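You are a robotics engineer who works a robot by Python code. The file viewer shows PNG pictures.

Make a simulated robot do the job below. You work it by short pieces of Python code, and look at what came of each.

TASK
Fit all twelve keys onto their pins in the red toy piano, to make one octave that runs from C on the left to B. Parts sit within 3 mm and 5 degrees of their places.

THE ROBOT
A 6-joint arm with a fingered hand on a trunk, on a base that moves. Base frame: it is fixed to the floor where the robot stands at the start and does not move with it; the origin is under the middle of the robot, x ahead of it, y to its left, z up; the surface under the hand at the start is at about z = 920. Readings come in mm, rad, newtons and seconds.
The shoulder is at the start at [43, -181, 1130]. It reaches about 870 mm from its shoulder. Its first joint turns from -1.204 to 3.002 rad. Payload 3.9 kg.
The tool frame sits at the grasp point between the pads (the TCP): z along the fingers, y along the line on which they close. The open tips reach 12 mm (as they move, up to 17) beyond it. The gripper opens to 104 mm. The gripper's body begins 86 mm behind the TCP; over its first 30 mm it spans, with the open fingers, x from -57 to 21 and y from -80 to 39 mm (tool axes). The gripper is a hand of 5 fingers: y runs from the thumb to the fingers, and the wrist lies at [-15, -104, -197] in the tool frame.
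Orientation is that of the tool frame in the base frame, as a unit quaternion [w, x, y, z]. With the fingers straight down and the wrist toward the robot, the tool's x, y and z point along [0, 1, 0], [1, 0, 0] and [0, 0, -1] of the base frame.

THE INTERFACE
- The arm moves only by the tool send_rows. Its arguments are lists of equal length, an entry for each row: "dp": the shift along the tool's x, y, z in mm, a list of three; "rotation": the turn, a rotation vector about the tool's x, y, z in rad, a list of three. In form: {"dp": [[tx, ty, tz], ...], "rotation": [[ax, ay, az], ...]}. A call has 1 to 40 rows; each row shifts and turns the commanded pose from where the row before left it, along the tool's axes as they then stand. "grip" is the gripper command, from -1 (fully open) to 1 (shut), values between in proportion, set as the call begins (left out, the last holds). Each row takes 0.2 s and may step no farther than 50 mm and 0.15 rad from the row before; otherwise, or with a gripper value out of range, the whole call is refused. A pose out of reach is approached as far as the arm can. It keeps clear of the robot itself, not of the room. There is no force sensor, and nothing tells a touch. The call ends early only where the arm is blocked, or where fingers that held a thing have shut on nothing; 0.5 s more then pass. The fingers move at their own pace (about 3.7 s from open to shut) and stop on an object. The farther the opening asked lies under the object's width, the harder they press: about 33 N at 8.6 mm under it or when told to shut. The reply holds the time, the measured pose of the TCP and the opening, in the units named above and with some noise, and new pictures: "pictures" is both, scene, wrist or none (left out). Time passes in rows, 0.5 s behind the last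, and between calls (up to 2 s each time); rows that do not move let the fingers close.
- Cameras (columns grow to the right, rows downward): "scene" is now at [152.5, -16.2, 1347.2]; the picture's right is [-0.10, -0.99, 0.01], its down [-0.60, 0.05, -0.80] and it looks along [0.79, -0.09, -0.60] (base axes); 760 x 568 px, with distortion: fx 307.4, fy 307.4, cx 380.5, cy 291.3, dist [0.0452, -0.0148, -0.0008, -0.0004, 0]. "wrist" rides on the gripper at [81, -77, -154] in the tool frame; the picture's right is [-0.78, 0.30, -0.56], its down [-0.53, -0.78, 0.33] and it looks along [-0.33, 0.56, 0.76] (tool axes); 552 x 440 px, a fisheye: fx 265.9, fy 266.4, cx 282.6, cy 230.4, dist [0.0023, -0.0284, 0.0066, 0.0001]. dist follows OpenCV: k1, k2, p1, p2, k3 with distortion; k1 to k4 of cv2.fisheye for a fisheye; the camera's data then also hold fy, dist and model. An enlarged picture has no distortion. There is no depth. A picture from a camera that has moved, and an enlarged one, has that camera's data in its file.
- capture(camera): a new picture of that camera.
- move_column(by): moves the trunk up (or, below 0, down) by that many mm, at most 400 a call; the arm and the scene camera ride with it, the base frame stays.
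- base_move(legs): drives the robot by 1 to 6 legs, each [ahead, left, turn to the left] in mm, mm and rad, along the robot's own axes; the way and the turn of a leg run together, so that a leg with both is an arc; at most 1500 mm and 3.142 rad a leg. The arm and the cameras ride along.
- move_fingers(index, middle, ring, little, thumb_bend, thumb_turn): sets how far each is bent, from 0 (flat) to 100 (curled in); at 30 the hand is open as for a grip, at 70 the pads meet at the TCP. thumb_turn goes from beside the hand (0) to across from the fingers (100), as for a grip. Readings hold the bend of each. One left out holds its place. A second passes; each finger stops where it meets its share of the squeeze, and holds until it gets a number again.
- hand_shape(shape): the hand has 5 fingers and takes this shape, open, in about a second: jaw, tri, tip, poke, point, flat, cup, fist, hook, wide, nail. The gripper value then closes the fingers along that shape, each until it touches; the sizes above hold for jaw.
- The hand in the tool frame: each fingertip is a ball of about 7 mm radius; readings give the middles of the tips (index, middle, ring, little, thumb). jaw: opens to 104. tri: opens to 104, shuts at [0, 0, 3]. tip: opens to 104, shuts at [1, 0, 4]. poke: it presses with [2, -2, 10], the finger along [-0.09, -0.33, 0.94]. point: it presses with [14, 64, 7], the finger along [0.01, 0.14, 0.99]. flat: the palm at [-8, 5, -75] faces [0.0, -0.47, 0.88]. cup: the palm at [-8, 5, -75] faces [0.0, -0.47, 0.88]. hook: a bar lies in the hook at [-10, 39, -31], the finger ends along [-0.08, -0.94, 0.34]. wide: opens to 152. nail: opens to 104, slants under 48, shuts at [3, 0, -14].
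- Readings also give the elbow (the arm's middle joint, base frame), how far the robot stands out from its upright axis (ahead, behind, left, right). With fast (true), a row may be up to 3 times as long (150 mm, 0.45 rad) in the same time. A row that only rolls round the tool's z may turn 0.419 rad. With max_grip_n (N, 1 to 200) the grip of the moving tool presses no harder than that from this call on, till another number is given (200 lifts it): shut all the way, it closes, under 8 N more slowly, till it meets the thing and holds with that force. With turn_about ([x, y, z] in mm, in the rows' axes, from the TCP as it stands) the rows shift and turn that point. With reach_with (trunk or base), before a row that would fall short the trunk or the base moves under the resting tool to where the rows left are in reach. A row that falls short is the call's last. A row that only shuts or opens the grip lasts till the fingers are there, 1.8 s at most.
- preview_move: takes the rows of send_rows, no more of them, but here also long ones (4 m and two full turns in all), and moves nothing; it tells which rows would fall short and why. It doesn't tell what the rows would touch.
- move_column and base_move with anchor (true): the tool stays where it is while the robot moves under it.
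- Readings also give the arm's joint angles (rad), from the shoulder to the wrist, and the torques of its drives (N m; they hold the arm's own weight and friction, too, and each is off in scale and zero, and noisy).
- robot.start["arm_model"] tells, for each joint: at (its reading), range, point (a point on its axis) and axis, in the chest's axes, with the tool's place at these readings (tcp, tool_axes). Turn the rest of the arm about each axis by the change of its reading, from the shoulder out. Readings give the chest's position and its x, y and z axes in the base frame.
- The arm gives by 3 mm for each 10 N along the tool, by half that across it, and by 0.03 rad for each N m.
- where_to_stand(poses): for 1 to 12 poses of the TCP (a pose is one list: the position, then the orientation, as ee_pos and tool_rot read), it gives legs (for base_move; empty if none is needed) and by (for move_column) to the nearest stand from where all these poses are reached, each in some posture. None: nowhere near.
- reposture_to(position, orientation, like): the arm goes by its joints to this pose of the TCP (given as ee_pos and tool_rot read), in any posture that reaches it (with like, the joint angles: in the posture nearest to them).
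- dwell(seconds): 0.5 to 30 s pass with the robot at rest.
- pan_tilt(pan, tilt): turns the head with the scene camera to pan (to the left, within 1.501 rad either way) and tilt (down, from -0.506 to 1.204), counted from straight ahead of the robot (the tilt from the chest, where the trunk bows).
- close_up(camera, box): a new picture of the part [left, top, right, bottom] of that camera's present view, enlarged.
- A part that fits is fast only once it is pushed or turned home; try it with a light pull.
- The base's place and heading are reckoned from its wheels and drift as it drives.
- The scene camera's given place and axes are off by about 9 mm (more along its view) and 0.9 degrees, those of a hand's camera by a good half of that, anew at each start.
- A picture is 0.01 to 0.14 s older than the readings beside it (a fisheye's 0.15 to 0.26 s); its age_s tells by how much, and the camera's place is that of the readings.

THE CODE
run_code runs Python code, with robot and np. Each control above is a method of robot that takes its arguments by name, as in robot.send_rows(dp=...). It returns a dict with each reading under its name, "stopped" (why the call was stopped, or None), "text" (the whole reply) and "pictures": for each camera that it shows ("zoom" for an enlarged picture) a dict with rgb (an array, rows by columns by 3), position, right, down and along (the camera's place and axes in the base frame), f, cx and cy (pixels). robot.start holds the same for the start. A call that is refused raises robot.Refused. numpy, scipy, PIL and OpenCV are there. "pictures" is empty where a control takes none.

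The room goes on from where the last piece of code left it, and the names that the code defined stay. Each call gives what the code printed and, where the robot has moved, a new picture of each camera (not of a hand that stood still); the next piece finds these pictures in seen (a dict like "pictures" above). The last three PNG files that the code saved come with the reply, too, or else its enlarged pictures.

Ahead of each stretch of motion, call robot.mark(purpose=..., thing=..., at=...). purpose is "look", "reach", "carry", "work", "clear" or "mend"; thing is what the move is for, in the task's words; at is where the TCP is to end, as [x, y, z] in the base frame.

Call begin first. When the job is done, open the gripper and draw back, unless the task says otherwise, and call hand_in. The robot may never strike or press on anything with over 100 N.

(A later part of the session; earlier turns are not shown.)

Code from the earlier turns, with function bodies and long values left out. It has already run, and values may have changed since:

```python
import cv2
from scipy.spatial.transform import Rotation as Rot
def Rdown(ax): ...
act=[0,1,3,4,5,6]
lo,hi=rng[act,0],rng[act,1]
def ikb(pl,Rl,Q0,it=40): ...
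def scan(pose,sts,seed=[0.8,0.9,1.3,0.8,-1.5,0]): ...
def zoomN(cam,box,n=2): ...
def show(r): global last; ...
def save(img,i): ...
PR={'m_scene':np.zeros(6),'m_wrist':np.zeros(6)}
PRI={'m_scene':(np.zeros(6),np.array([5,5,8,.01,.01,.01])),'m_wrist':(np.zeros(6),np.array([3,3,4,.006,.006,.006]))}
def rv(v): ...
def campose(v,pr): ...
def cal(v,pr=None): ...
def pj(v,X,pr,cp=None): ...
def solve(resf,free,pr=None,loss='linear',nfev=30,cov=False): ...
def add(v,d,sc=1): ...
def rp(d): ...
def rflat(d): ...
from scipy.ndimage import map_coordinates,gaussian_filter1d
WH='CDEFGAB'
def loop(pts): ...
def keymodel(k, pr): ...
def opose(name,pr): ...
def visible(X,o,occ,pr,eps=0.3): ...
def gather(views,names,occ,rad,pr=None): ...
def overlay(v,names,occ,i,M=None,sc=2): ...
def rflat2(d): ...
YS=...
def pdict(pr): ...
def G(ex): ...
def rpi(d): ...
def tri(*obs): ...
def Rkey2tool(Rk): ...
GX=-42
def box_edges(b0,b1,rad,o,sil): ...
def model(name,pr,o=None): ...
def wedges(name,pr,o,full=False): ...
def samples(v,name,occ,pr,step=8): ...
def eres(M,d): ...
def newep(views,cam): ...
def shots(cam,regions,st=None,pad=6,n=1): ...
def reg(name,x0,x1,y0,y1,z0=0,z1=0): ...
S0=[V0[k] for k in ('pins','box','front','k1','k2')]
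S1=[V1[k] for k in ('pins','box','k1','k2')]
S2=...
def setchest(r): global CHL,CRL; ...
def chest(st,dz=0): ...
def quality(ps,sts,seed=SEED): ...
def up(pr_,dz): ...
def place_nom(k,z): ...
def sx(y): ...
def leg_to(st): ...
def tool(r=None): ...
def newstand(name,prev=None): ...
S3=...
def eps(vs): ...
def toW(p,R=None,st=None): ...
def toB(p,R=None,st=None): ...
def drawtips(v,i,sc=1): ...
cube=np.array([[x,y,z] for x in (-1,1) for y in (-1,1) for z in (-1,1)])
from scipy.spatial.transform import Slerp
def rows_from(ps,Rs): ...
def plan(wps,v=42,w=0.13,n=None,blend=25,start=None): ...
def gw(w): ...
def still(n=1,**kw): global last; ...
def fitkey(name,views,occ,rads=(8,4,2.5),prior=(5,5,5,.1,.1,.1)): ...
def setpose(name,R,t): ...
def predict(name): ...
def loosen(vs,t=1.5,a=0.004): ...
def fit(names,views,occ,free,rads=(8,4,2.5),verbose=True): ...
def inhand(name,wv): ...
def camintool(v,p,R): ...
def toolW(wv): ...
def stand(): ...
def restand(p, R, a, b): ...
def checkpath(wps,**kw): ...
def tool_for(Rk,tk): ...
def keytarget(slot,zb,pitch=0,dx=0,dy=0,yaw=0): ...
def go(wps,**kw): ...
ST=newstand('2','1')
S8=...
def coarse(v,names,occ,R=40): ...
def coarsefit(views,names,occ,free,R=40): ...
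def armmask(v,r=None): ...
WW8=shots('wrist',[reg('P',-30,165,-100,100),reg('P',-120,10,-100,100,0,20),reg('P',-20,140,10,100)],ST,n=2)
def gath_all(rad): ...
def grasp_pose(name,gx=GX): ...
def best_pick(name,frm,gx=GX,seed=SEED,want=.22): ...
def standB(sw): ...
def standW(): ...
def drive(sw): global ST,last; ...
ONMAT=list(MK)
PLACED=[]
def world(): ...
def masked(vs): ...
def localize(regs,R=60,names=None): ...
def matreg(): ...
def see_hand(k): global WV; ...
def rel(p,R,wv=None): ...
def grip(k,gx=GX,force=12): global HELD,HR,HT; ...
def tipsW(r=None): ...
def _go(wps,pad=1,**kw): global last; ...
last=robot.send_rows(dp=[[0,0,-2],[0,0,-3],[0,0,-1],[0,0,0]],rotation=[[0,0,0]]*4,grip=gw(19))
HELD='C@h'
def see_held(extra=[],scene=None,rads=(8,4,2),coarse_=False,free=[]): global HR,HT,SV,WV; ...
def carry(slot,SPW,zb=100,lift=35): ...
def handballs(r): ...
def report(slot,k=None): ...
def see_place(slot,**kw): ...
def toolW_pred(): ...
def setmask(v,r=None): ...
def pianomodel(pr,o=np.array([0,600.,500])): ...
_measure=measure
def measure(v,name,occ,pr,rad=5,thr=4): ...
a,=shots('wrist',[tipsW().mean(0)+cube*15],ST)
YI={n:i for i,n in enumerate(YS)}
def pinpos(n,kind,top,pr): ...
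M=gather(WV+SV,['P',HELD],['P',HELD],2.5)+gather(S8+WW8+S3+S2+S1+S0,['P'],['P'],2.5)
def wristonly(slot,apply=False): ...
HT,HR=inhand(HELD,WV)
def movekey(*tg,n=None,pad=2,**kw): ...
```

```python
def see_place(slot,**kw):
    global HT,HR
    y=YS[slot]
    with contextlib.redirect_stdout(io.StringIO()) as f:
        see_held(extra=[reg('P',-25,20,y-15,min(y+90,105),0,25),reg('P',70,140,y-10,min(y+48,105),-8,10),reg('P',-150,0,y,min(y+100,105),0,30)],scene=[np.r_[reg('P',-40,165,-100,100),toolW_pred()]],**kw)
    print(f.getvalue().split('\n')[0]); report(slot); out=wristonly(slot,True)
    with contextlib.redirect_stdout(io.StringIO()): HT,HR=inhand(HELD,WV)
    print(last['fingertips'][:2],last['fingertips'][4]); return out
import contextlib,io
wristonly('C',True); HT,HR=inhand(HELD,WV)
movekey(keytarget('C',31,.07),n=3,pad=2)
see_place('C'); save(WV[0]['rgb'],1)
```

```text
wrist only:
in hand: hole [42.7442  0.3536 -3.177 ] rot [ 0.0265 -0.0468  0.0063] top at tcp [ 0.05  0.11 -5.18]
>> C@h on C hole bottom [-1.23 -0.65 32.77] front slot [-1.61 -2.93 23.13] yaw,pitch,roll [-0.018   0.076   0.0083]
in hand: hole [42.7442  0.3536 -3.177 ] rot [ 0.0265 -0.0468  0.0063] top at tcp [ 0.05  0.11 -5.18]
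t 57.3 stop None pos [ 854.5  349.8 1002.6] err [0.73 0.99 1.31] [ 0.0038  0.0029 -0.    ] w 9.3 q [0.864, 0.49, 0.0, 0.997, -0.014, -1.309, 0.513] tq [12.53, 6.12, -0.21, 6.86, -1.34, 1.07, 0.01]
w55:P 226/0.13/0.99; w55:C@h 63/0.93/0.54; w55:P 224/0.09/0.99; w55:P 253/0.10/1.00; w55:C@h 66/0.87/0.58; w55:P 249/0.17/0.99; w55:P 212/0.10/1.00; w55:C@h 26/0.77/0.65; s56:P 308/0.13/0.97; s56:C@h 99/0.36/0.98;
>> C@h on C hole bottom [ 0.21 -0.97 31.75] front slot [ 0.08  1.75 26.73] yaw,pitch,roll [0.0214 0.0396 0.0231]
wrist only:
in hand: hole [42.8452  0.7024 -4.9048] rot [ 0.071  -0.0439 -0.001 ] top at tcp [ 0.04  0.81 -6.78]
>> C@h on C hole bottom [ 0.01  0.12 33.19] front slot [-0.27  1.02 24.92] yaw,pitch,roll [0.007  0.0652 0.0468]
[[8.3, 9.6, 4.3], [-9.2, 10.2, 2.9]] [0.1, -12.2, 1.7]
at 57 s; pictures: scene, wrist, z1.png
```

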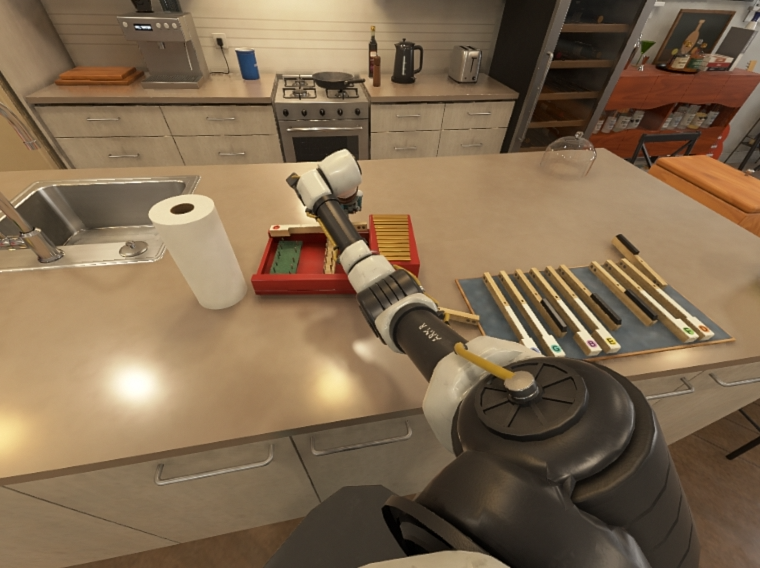

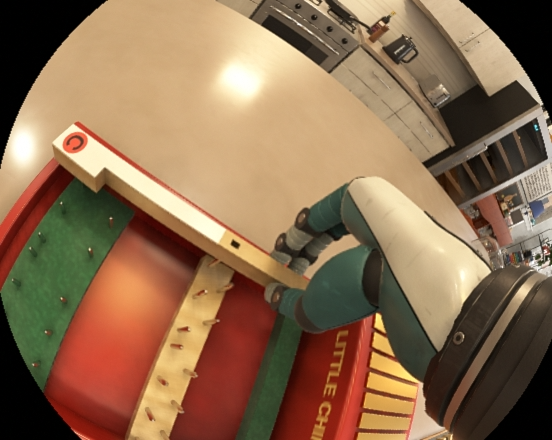

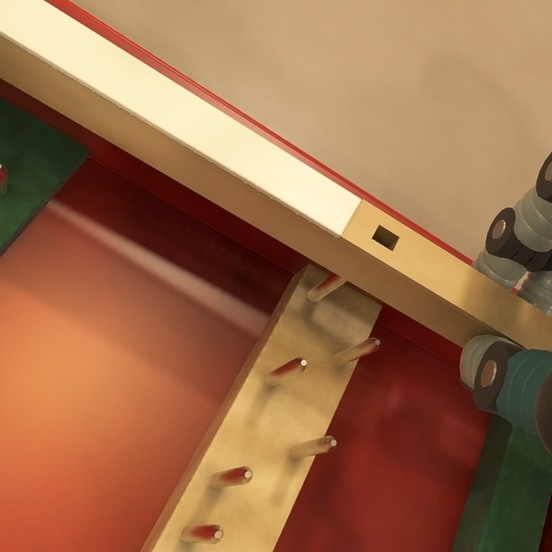

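```python
def fitheld(views,rads=(12,8,5,3,2),search=True):
    k=HELD
    if search:
        p,R=toolW(WV); best=None
        for yw in np.arange(-.08,.081,.01):
            for pt in (-.04,0,.04):
                D=rv([0,pt,yw]); setpose(k,R@D@HR,p+R@D@HT); M=gather(views[:2],[k],[k],4); sc=np.sum(np.exp(-eres(M,PR)**2/12)) if M else 0
                if best is None or sc>best[0]: best=(sc,PR['o_'+k].copy(),yw,pt)
        PR['o_'+k]=best[1]
    PRI['o_'+k]=(PR['o_'+k].copy(),np.array([3,3,3,.1,.1,.05]))
    return fit([k],views,world()+[k],['o_'+k],rads=rads)
HT=np.array([42.74,.35,-3.2]); HR=Rkey2tool(rv([.0265,-.0468,.0063]))
fitheld(WV); inhand(HELD,WV); report('C')
overlay(WV[1],[HELD,'P'],[HELD,'P'],1); overlay(SV[0],[HELD,'P'],[HELD,'P'],2)
W2=masked(shots('wrist',[reg(HELD,-40,50,-35,45),reg(HELD,40,155,-20,25)],ST)); print(np.abs(W2[0]['position']-WV[0]['position']))
loosen(W2,2,.003); fit(['P'],W2,['P',HELD],eps(W2),verbose=False); fitheld(W2); inhand(HELD,W2); report('C')
```

```text
w55:C@h 156/0.17/1.00; w55:C@h 156/0.08/1.00; w55:C@h 89/0.08/1.00; w55:C@h 164/0.11/1.00; w55:C@h 32/0.07/1.00;
  o_C@h [ 860.882   380.5449 1004.7234    1.3437    0.076     0.0064] sd [0.143  0.09   0.2852 0.0011 0.0022 0.0017]
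in hand: hole [42.4626  1.7735 -3.0386] rot [ 0.0323 -0.0546  0.0393] top at tcp [ 0.1   0.14 -5.38]
>> C@h on C hole bottom [-0.61 -1.74 31.36] front slot [-1.04 -6.09 21.77] yaw,pitch,roll [-0.0343  0.0756  0.0061]
[0. 0. 0.]
w57:C@h 157/0.20/1.00; w57:C@h 168/0.08/1.00;
  o_C@h [ 861.0451  380.4453 1004.3225    1.3452    0.0733    0.0069] sd [0.2294 0.155  0.4609 0.0019 0.0036 0.0025]
in hand: hole [42.4045  1.9492 -2.7122] rot [ 0.0328 -0.0519  0.0379] top at tcp [ 0.09  0.38 -4.94]
>> C@h on C hole bottom [-0.62 -1.92 30.95] front slot [-1.02 -6.08 21.7 ] yaw,pitch,roll [-0.0329  0.0729  0.0066]
at 57 s; pictures: z1.png, z2.png
```

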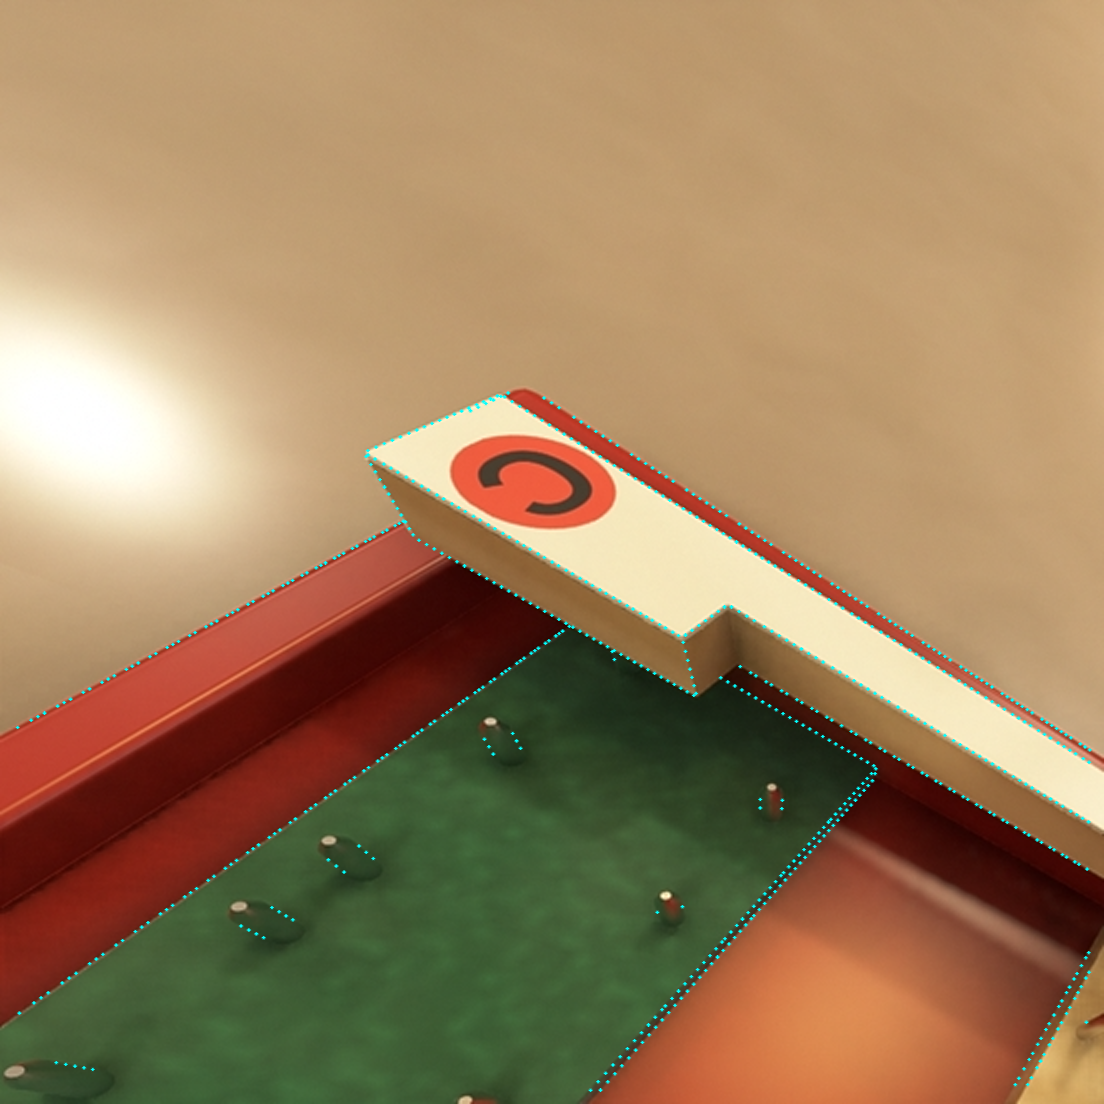

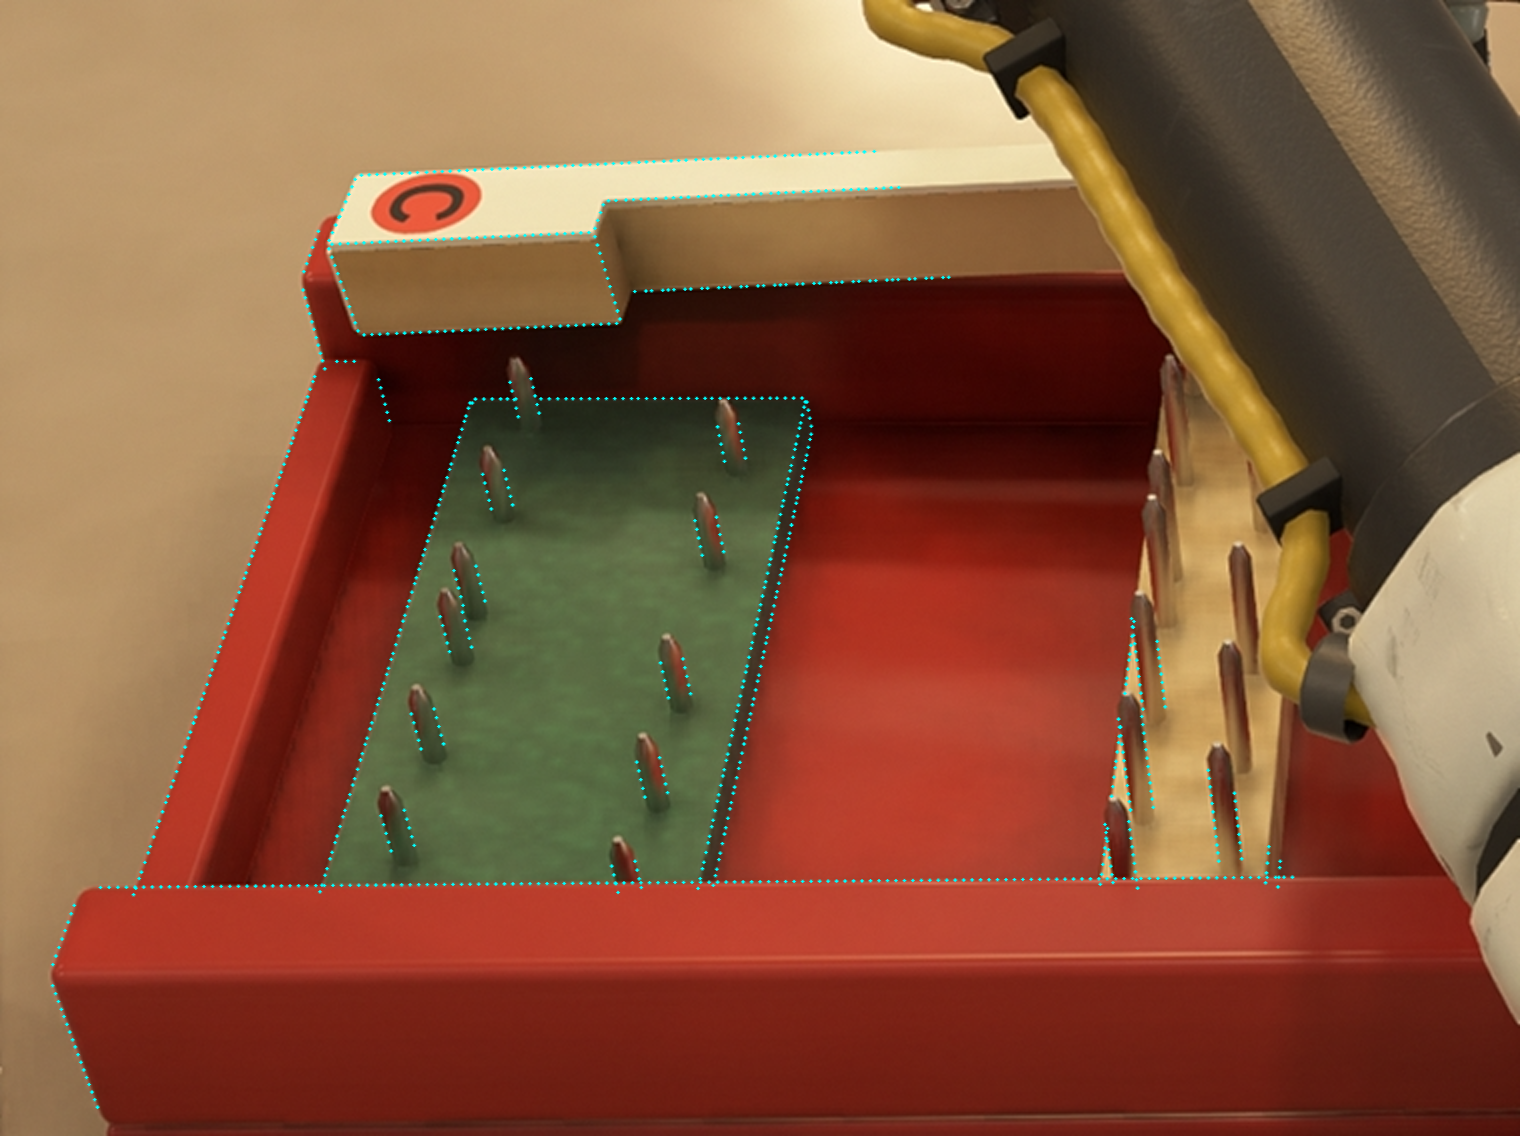

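```python
def see_place(slot,big=False):
    global HT,HR,WV,SV
    y=YS[slot]; k=HELD; L=155 if k[0] in WH else 120; predict(k)
    WV=masked(shots('wrist',[reg(k,-40,50,-35,45),reg(k,40,L,-20,25),reg('P',-25,20,y-15,min(y+90,105),0,25),reg('P',70,135,y-10,min(y+40,105),-8,10),reg('P',-150,0,y-20,min(y+100,105),0,30)],ST)); loosen(WV,2,.003)
    with contextlib.redirect_stdout(io.StringIO()) as f:
        if big: coarsefit([WV[0],WV[2],WV[4]],['P']+PLACED,world()+[k],eps(WV),R=25)
        fit(['P']+PLACED,WV,world()+[k],eps(WV),rads=(8,4,2),verbose=False)
        fitheld(WV); M=fit(['P',k]+PLACED,WV,world()+[k],eps(WV)+['o_'+k],rads=(3,2),verbose=False)
    for nm,sel in (('piano',lambda m:m[1]!=k),('key',lambda m:m[1]==k)):
        e=np.abs(eres([m for m in M if sel(m)],PR)); print('%s n%d med %.2f in %.2f;'%(nm,len(e),np.median(e),np.mean(e<1)),end=' ')
    print(PR[eps(WV)[0]]); HT,HR=inhand(k,WV); print(last['fingertips'][:2],last['fingertips'][4]); out=report(slot)
    assert np.mean(e<1)>.85 and len(e)>120,'poor fit'
    return out
movekey(keytarget('C',31,.06),n=3,pad=2)
see_place('C'); save(WV[0]['rgb'],1)
```

```text
t 58.4 stop None pos [ 854.7  349.5 1001.4] err [ 0.6  -0.43 -0.4 ] [-0.0059 -0.0018  0.0026] w 9.3 q [0.85, 0.494, 0.0, 1.012, -0.007, -1.304, 0.522] tq [12.75, 6.36, -0.33, 6.45, -1.26, 0.87, 0.04]
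piano n1145 med 0.13 in 0.99; key n658 med 0.10 in 1.00; [-1.1409  0.0965 -0.026  -0.0048  0.0021 -0.0012]
in hand: hole [42.4835  1.7532 -2.9023] rot [ 0.0324 -0.0573  0.0385] top at tcp [ 0.1   0.16 -5.36]
[[8.3, 9.6, 4.3], [-9.2, 10.2, 2.9]] [0.1, -12.2, 1.7]
>> C@h on C hole bottom [-0.72 -1.54 30.57] front slot [-1.11 -5.84 21.6 ] yaw,pitch,roll [-0.0339  0.0707 -0.0017]
at 58 s; pictures: scene, wrist, z1.png
```

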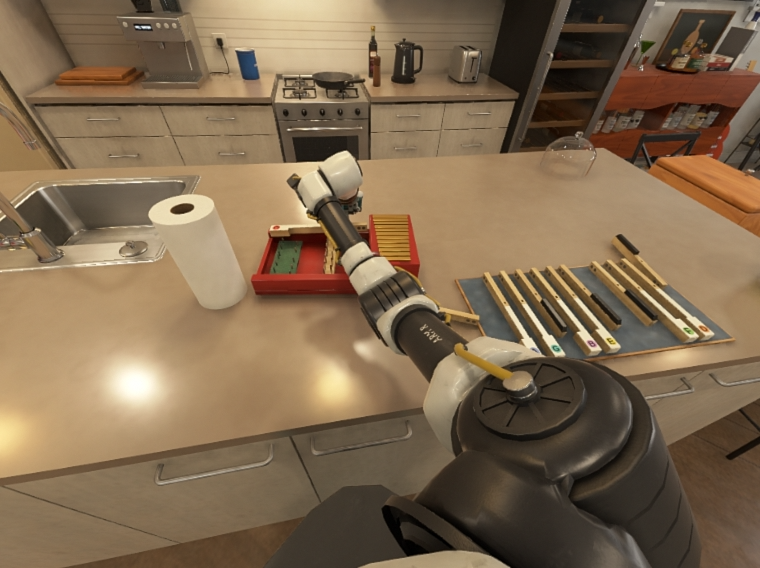

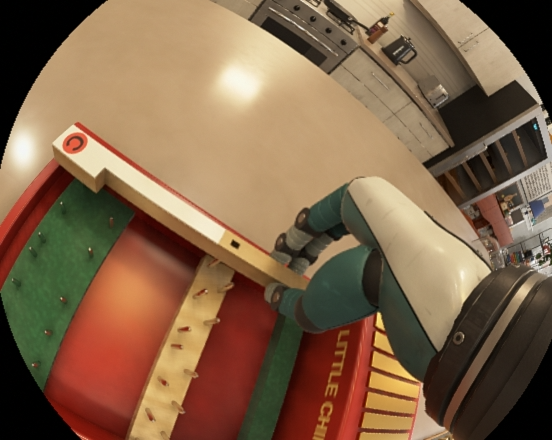

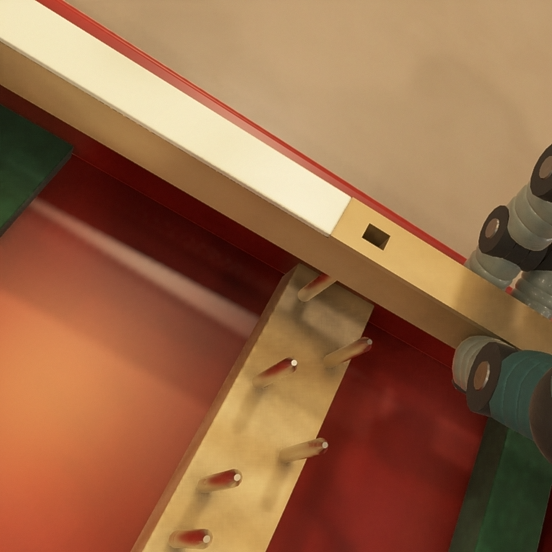

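```python
movekey(keytarget('C',31,.06),n=3,pad=2)
see_place('C');
```

```text
t 59.9 stop None pos [ 855.4  350.4 1001.8] err [0.73 0.38 0.41] [ 0.003   0.0054 -0.0031] w 9.3 q [0.843, 0.508, 0.0, 1.026, 0.04, -1.297, 0.49] tq [13.19, 5.92, -0.44, 6.56, -1.3, 1.04, -0.03]
piano n1062 med 0.12 in 0.98; key n708 med 0.13 in 1.00; [-1.1391 -0.0967 -1.4212 -0.0025  0.0017 -0.0003]
in hand: hole [42.3432  1.1395 -2.968 ] rot [ 0.0398 -0.053   0.0196] top at tcp [ 0.07  0.35 -5.23]
[[8.3, 9.6, 4.3], [-9.3, 10.1, 4.0]] [0.1, -12.2, 1.7]
>> C@h on C hole bottom [ 0.35  1.55 31.67] front slot [ 0.16  4.29 25.3 ] yaw,pitch,roll [0.0217 0.0502 0.0113]
at 60 s; pictures: scene, wrist, 319_zoom.png, 320_zoom.png, 321_zoom.png
```

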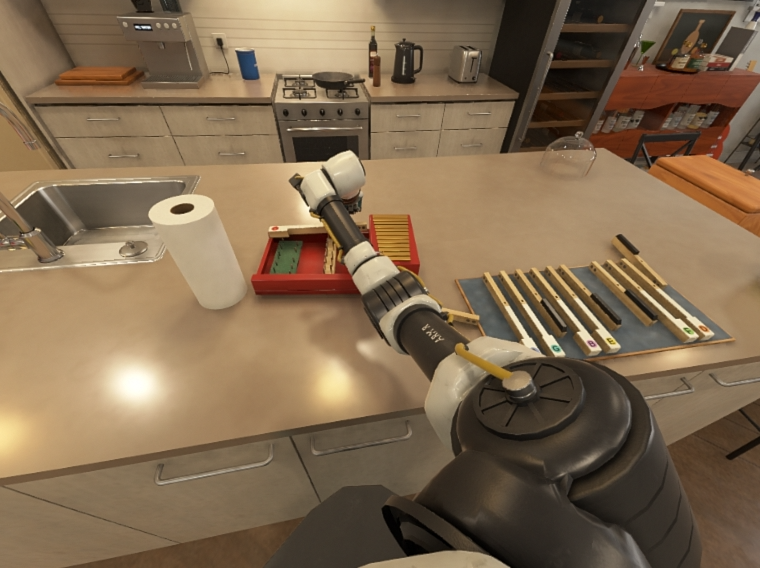

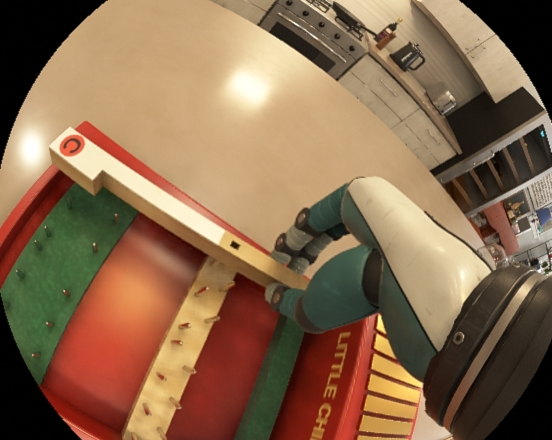

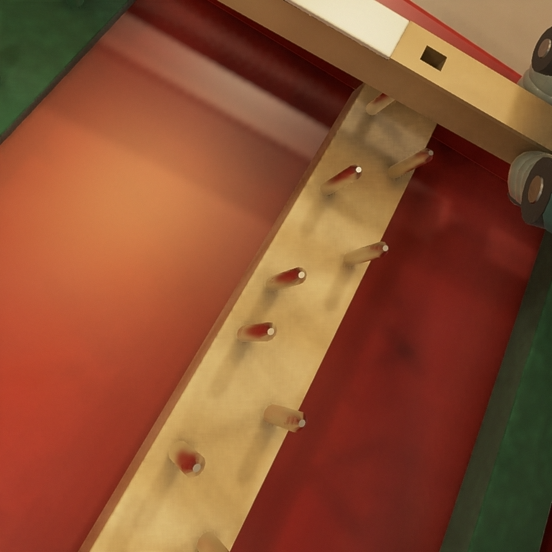

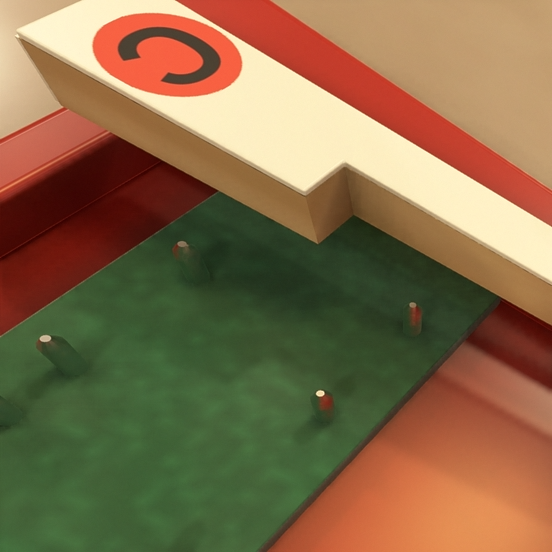

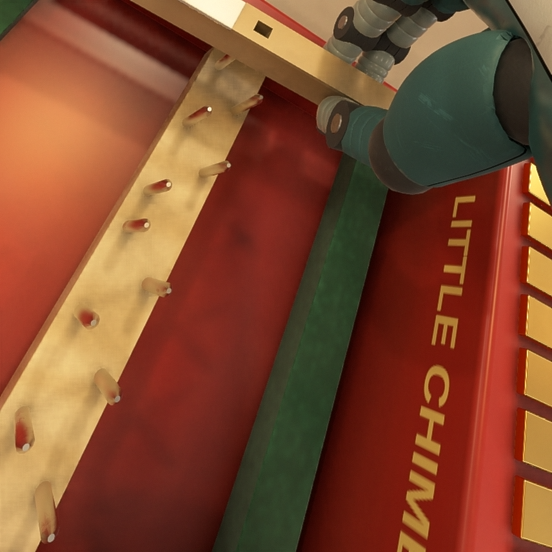

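```python
def movekey2(first,*rest,n=4,pad=2,**kw):
    global last
    a=rel(*tool_for(*first)); bs=[rel(*tool_for(*t)) for t in rest]
    p1,R1=plan([a],n=2); p2,R2=plan(bs,n=n,start=a,blend=0)
    dp,ro=rows_from(np.r_[p1,p2[1:]],np.r_[R1,R2[1:]]); dp+=[[0,0,0]]*pad; ro+=[[0,0,0]]*pad
    r=last=robot.send_rows(dp=dp,rotation=ro,**kw); p,R=tool()
    print('t',r['time'],'stop',r['stopped'],'err',(p-bs[-1][0]).round(2),Rot.from_matrix(bs[-1][1].T@R).as_rotvec().round(4),'w',r['grip_width'],'tq',r['joint torques'])
    assert not r['stopped']
movekey2(keytarget('C',31,.05,dy=.1,yaw=.008),keytarget('C',23,.06,yaw=.008),n=3)
see_place('C');save(WV[0]['rgb'],1)
```

```text
t 61.5 stop None err [-0.97 -0.99  0.66] [ 0.0003 -0.0017 -0.0001] w 9.3 tq [12.92, 5.85, -0.82, 7.03, -1.34, 0.84, -0.01]
piano n1070 med 0.13 in 0.99; key n695 med 0.12 in 1.00; [-0.2019  0.5788 -1.2285 -0.0006  0.0002 -0.    ]
in hand: hole [42.3207  0.9613 -3.114 ] rot [ 0.0425 -0.0508  0.0154] top at tcp [ 0.06  0.36 -5.27]
[[8.3, 9.6, 4.3], [-9.3, 10.1, 4.0]] [0.1, -12.2, 1.7]
>> C@h on C hole bottom [-0.9  -0.39 22.61] front slot [-1.12  1.26 15.2 ] yaw,pitch,roll [0.013  0.0583 0.0058]
at 61 s; pictures: scene, wrist, z1.png
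```

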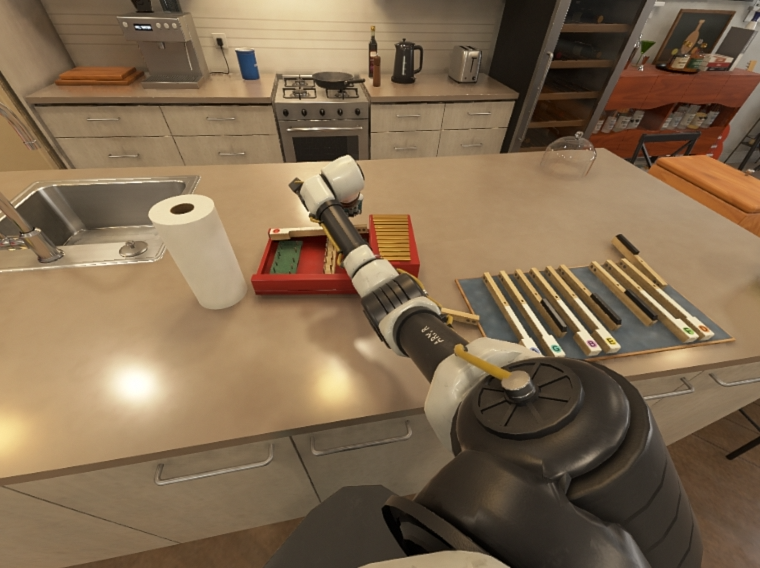

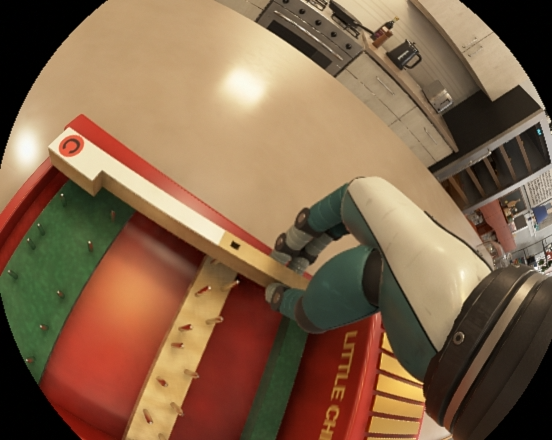

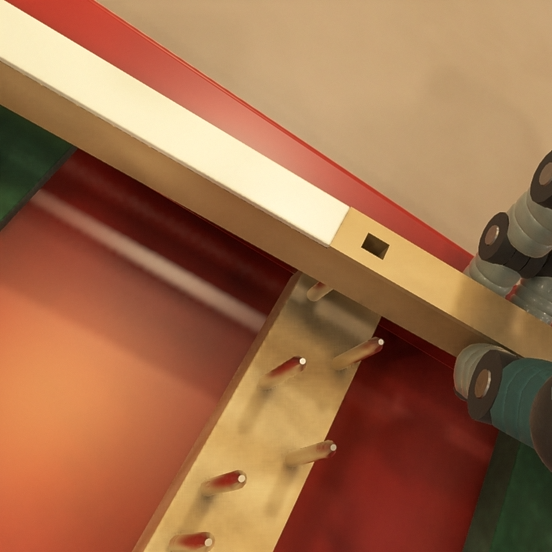

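```python
movekey2(keytarget('C',20,.07,dx=-.2),keytarget('C',14.5,.095,dx=-.4),n=3)
see_place('C');save(WV[0]['rgb'],1)
```

```text
t 63.0 stop None err [ 1.17  0.59 -1.09] [ 0.0019 -0.0025  0.0007] w 9.3 tq [13.28, 5.72, -0.21, 6.63, -1.37, 1.02, -0.03]
piano n1064 med 0.10 in 0.99; key n663 med 0.11 in 0.99; [-1.1747  1.802   0.0636 -0.0008  0.0009 -0.001 ]
in hand: hole [42.29    1.0615 -2.9356] rot [ 0.0432 -0.0504  0.015 ] top at tcp [ 0.06  0.47 -5.08]
[[8.3, 9.6, 4.3], [-9.3, 10.1, 4.0]] [0.1, -12.2, 1.7]
>> C@h on C hole bottom [ 0.09  0.26 14.71] front slot [-0.52  0.43  2.29] yaw,pitch,roll [0.0014 0.098  0.0009]
at 63 s; pictures: scene, wrist, z1.png
```

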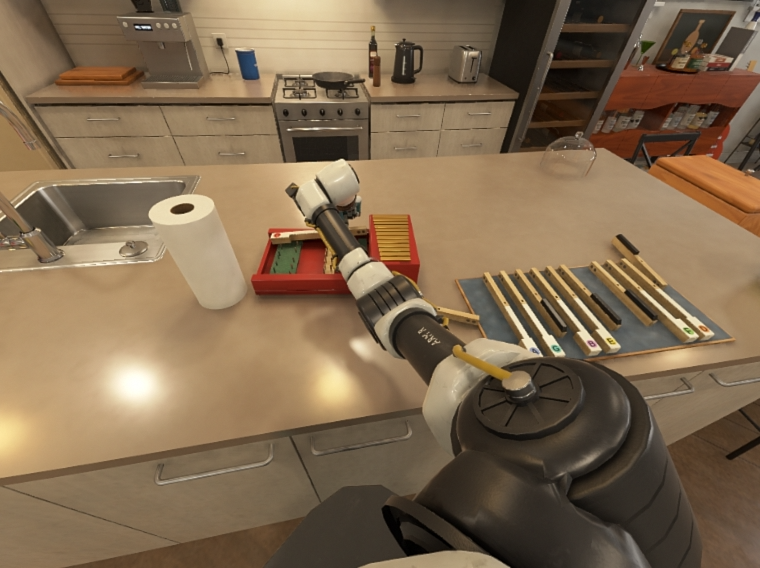

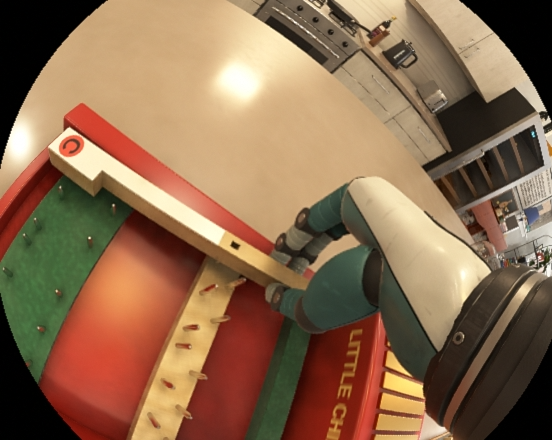

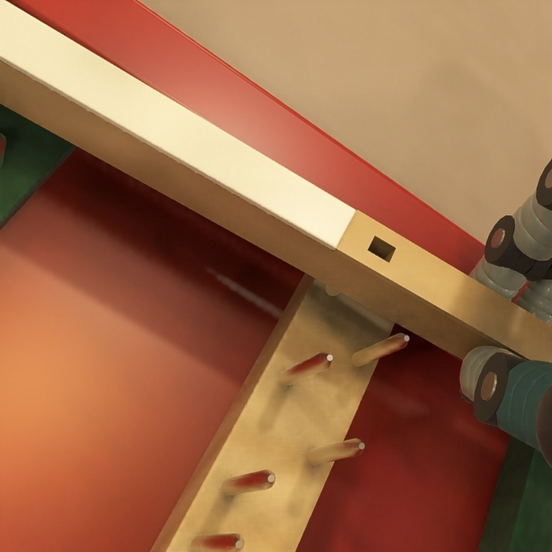

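```python
def check_seat(slot,k):
    global WV
    Rk,tk=keytarget(slot,0); setpose(k,Rk,tk); y=YS[slot]; L=155 if k[0] in WH else 120
    WV=masked(shots('wrist',[reg(k,-40,50,-35,45),reg(k,40,L,-20,25),reg('P',-25,20,y-15,min(y+90,105),0,25),reg('P',-150,0,y-20,min(y+100,105),0,30)],ST)); loosen(WV,2,.003)
    oth=[a for a in PLACED if a!=k]
    fit(['P']+oth,WV,world()+[k],eps(WV),rads=(8,4,2),verbose=False); PRI['o_'+k]=(PR['o_'+k].copy(),np.array([3,3,10,.1,.1,.05]))
    fit([k],WV,world()+[k],['o_'+k],rads=(10,6,3,2)); return report(slot,k)
robot.mark(purpose='clear',thing='C key',at=(tool()[0]+[0,0,65]).tolist())
still(2,grip=gw(22))
check_seat('C','C@p'); overlay(WV[0],['C@p','P'],['C@p','P'],1)
```

```text
t 64.6 None [855.7, 351.1, 986.9] w 21.9 [[8.4, 18.2, 4.5], [-9.0, 18.2, 4.1], [-25.4, -7.0, -57.8], [-35.7, -8.9, -61.7], [-0.2, -18.3, 3.1]] [61.0, 62.0, 96.0, 96.0, 61.0, 100.0]
w62:C@p 165/0.15/1.00; w62:C@p 167/0.08/0.98; w62:C@p 107/0.12/1.00; w62:C@p 75/0.12/0.99;
  o_C@p [858.3498 379.3614 973.7416   1.3778   0.003    0.0059] sd [0.1603 0.1126 0.3302 0.0016 0.0031 0.002 ]
>> C@p on C hole bottom [-0.79  0.44  0.32] front slot [-0.8   0.41 -0.02] yaw,pitch,roll [-0.0003  0.0027  0.0055]
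at 65 s; pictures: scene, wrist, z1.png
```

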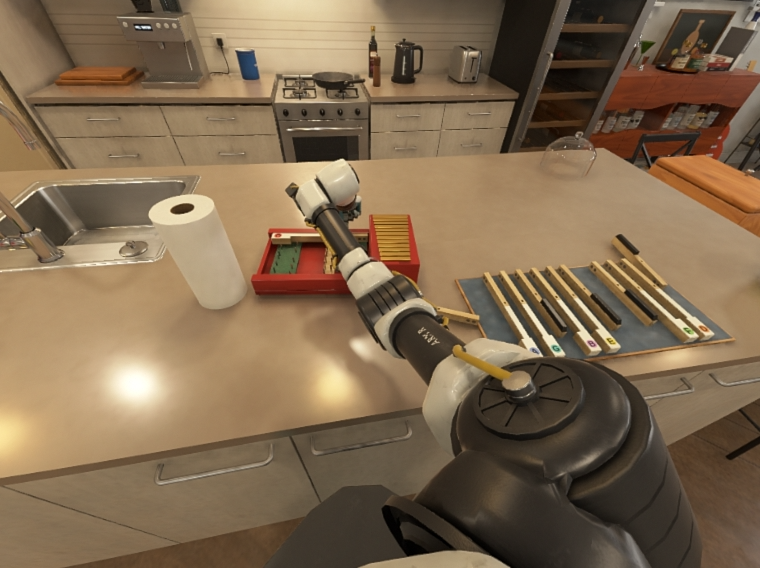

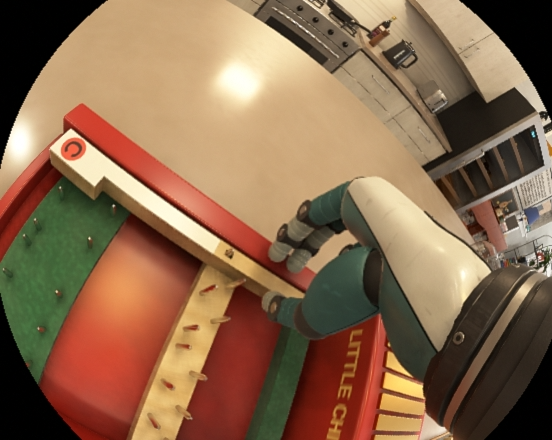

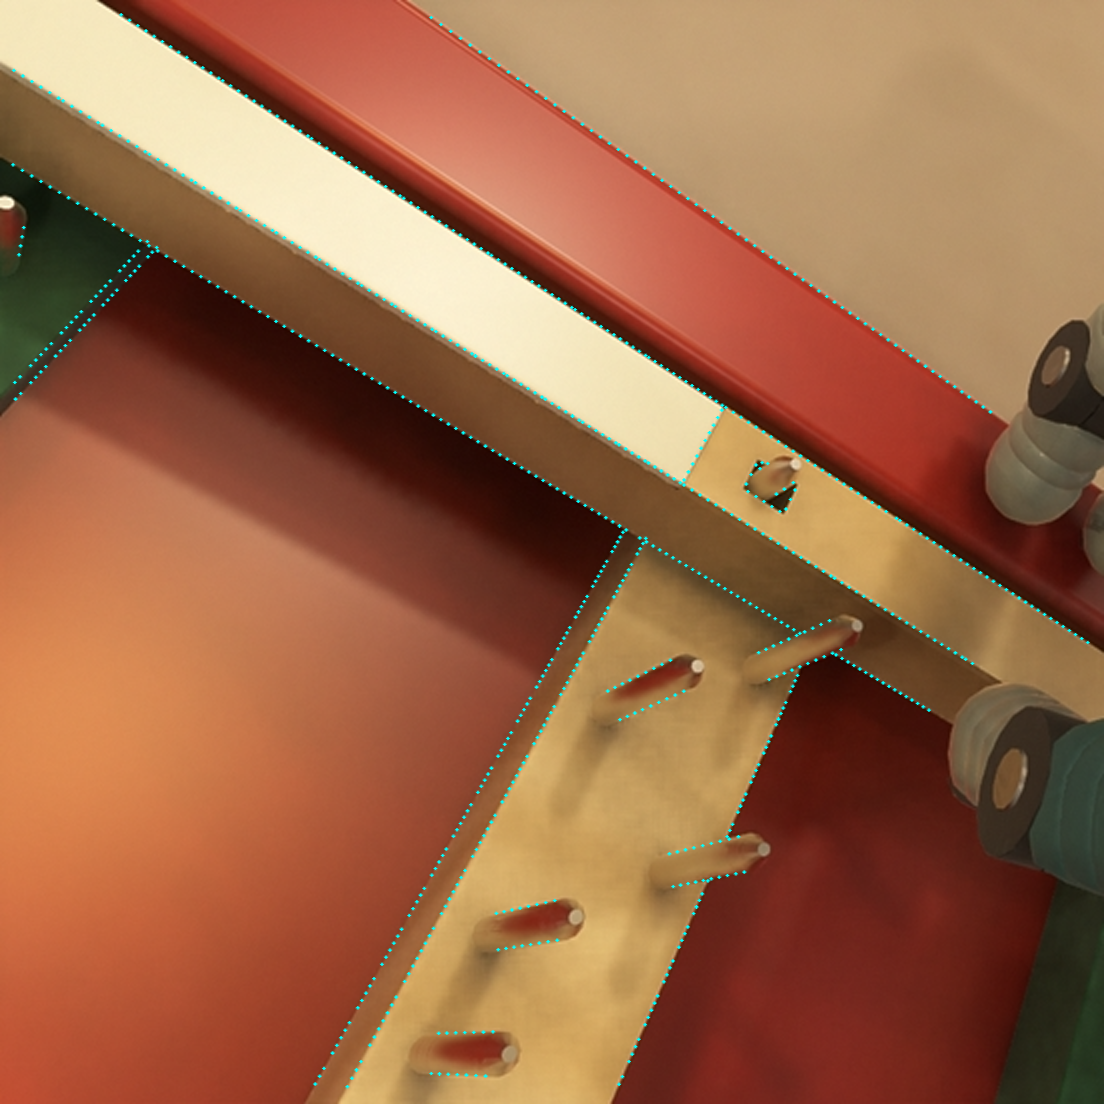

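```python
PLACED.append('C@p')
def plan(wps,v=42,w=0.13,n=None,blend=25,start=None):
    p0,R0=tool() if start is None else start
    ps=np.array([p0]+[a for a,b in wps]); Rs=Rot.from_matrix([R0]+[b for a,b in wps])
    seg=np.maximum(np.maximum(np.linalg.norm(np.diff(ps,axis=0),axis=1),(Rs[:-1].inv()*Rs[1:]).magnitude()*v/w),1e-3); S=np.r_[0,np.cumsum(seg)]
    sd=np.linspace(0,S[-1],600); Pd=np.stack([np.interp(sd,S,ps[:,i]) for i in range(3)],1); Rd=(Rs[0].inv()*Slerp(S,Rs)(np.clip(sd,0,S[-1]))).as_rotvec()
    Y=np.c_[Pd,Rd]
    if len(wps)>1 and blend:
        Z=np.r_[2*Y[0]-Y[:0:-1],Y,2*Y[-1]-Y[-2::-1]]; Y=gaussian_filter1d(Z,blend/2/S[-1]*600,axis=0)[599:1199]
    N=n or max(3,int(np.ceil(S[-1]/v))+3); i=np.arange(N)
    sp=np.minimum(np.minimum(1,(i+1)/3),np.interp(N-1-i,[0,1,2,3],[.14,.38,.7,1]) if N>4 else (N-i)/3); f=np.r_[0,np.cumsum(sp)]/sp.sum()*S[-1]
    Y=np.stack([np.interp(f,sd,Y[:,i]) for i in range(6)],1)
    return Y[:,:3],(Rs[0]*Rot.from_rotvec(Y[:,3:])).as_matrix()
GXB=-32
def gx_of(k): return GX if k[0] in WH else GXB
SK=best_pick('b4',standW(),GXB,seed=[1.0,.5,1.,-.4,-1.7,1.4],want=.2)
gp,gR=grasp_pose('b4',GXB); print(gp)
def simpath(start,wps,st,q0):
    ps,Rs=plan(wps,start=start); cp,cR=chest(st); Q=np.array(q0)[None]; rows=[]
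    for p,R in zip(ps,Rs):
        Qn,e,pt=ikb(((p-cp)@cR)[None],(cR.T@R)[None],Q,it=25); rows.append(np.r_[Qn[0],e,np.minimum(Qn-lo,hi-Qn).min(),np.abs(Qn-Q).max(),cR@pt[0,2]+cp]); Q=Qn
    return np.array(rows)
p,R=toW(*tool()); st0=restand(p+[0,0,65],R,standW(),SK); print(st0[0])
print(simpath(st0,[(gp+[0,0,70],gR),(gp+[0,0,25],gR)],SK,np.array(last['joint angles'])[act]).round(2))
```

```text
stand [ 21.55 175.     0.28] quality 0.21 [   0.61    0.83    0.83    0.01   -1.57    1.51   41.26 1114.16]
[ 569.7937 -431.4721  942.3109]
[ 751.8165 -195.6941 1051.9   ]
[[   0.93    0.5     1.02   -0.03   -1.38    0.46    0.      0.62    0.12  369.41  -78.77 1129.78]
 [   0.92    0.51    1.04   -0.04   -1.4     0.49    0.      0.61    0.04  366.12  -83.49 1126.45]
 [   0.88    0.54    1.07   -0.05   -1.43    0.57    0.      0.57    0.08  359.66  -92.97 1120.81]
 [   0.83    0.58    1.11   -0.06   -1.48    0.68    0.      0.53    0.11  350.28 -107.2  1114.66]
 [   0.79    0.62    1.14   -0.06   -1.52    0.79    0.      0.48    0.11  341.29 -121.35 1110.94]
 [   0.76    0.66    1.15   -0.06   -1.57    0.89    0.      0.44    0.1   332.75 -135.26 1109.34]
 [   0.72    0.7     1.15   -0.05   -1.61    0.99    0.      0.4     0.1   324.73 -148.75 1109.64]
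 [   0.7     0.74    1.14   -0.04   -1.64    1.09    0.      0.37    0.1   317.39 -161.59 1111.64]
 [   0.67    0.78    1.12   -0.02   -1.67    1.19    0.      0.33    0.09  310.93 -173.51 1115.17]
 [   0.66    0.82    1.08   -0.     -1.7     1.28    0.      0.31    0.09  305.65 -184.21 1120.04]
 [   0.65    0.86    1.03    0.02   -1.72    1.36    0.      0.29    0.08  301.99 -193.3  1126.15]
 [   0.66    0.88    0.96    0.03   -1.72    1.43    0.      0.29    0.07  300.14 -199.54 1131.79]
 [   0.64    0.87    0.92    0.03   -1.68    1.47    0.      0.33    0.04  298.06 -197.73 1126.49]
 [   0.62    0.86    0.9     0.03   -1.65    1.48    0.      0.36    0.03  297.31 -195.02 1122.03]
 [   0.62    0.85    0.89    0.03   -1.63    1.49    0.      0.37    0.01  297.2  -193.87 1120.46]]
at 65 s; pictures: none, as the robot has not moved
```

```python
def leave(k,SK,opening=21):
    p,R=tool(); Rl=Rdown(np.arctan2(R[1,0],R[0,0]))
    robot.mark(purpose='clear',thing='fitted key',at=[p[0],p[1],1055.])
    kw={} if abs(last['grip_width']-opening)<3 else dict(grip=gw(opening))
    go([(np.r_[p[:2],1055],Rl)],n=4,pad=0,**kw)
    robot.mark(purpose='reach',thing=NAME,at=toB(grasp_pose(k,gx_of(k))[0]).tolist())
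    if SK is not None: drive(SK)
def approach(k,shift=0,loc=True):
    if loc: localize([reg('P',-230,10,-100,100,0,60),matreg()])
    gp,gR=toB(*grasp_pose(k,gx_of(k))); gp=gp+gR@[0,shift,0]; wps=[(gp+[0,0,70],gR),(gp+[0,0,24],gR)]
    rows=checkpath(wps); assert rows[:,6].max()<1 and rows[:,7].min()>.03
    go(wps,pad=2); see_hand(k); print('true',toolW(WV)[0],'read',toW(tool()[0]),last['fingertips'])
NAME='black key for C sharp'
leave('b4',SK); approach('b4',1.5)
overlay(WV[0],ONMAT,world(),1,sc=1); overlay(WV[1],ONMAT,world(),2,sc=1)
```

```text
t 65.9 stop None pos [ 855.1  350.2 1056.2] err [-0.6 -0.9  1.2] [-0.01   -0.0006 -0.0025] w 21.9 q [0.956, 0.508, 0.0, 1.023, 0.014, -1.422, 0.461] tq [13.16, 5.2, -0.39, 6.12, -1.17, 0.75, -0.04]
t 69.0 drive None [ 22.357 169.233   0.268] want [ 21.55 175.     0.28]
shift [15 -5] 0.63; shift [7 1] 0.75; 
s63:b5 81/0.50/0.98; s63:P 386/0.12/0.99; s63:C@p 147/0.15/0.99; s63:A 147/0.08/0.99; s63:G 146/0.08/0.97; s63:D 84/0.07/1.00; s63:b1 110/0.08/0.99; s63:b4 80/0.10/0.99;
  st_5 [-5.1755  0.0145 -0.0041] sd [0.1531 0.1726 0.0003]
  e_s63 [ 0.0002 -0.0002  0.0076 -0.     -0.0002  0.    ] sd [0.1    0.1    0.0854 0.0001 0.0001 0.0003]
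rows 14 max err 0.0 min margin 0.28 max step 0.11 min elbow z 1113 | every row is in reach fingertips at the last pose, as now bent (base frame): [[582.0, -449.0, 962.0], [565.0, -446.0, 962.0], [553.0, -418.0, 1022.0], [543.0, -414.0, 1028.0], [581.0, -411.0, 963.0]]
t 72.3 stop None pos [ 577.1 -429.8  966.2] err [ 0.67  0.83 -0.11] [ 0.0004  0.0041 -0.0005] w 21.9 q [0.592, 0.855, 0.0, 0.942, 0.038, -1.665, 1.508] tq [8.38, 11.21, -0.07, 5.26, -1.51, 0.06, -0.03]
w64:D 133/0.07/1.00; w64:b4 182/0.12/1.00; w64:D 34/0.09/1.00; w64:b4 179/0.15/0.98; s65:b3 95/0.10/1.00;
  e_s65 [ 0.031   0.0275  0.0068  0.0001 -0.0002  0.0002] sd [0.0962 0.0948 0.096  0.0002 0.0002 0.0002]
  e_w64 [ 0.1989  1.3541 -0.1759 -0.0012  0.0021 -0.0007] sd [0.3297 0.2448 0.2019 0.0013 0.0017 0.0007]
  o_b4 [ 601.1097 -437.636   947.9925   -0.1933    0.0001    0.    ] sd [0.1017 0.0773 0.0981 0.0009 0.0003 0.0003]
in hand: hole [31.5376 -0.299  18.3049] rot [-0.0006 -0.0016  0.0012] top at tcp [ 0.   -0.34 18.25]
true [ 570.0648 -431.916   966.2484] read [ 570.1773 -432.1216  966.2   ] [[8.4, 18.2, 4.5], [-9.0, 18.2, 4.1], [-24.7, -7.4, -55.6], [-35.7, -8.9, -61.7], [-0.2, -18.3, 3.1]]
at 72 s; pictures: scene, wrist, z1.png, z2.png
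```

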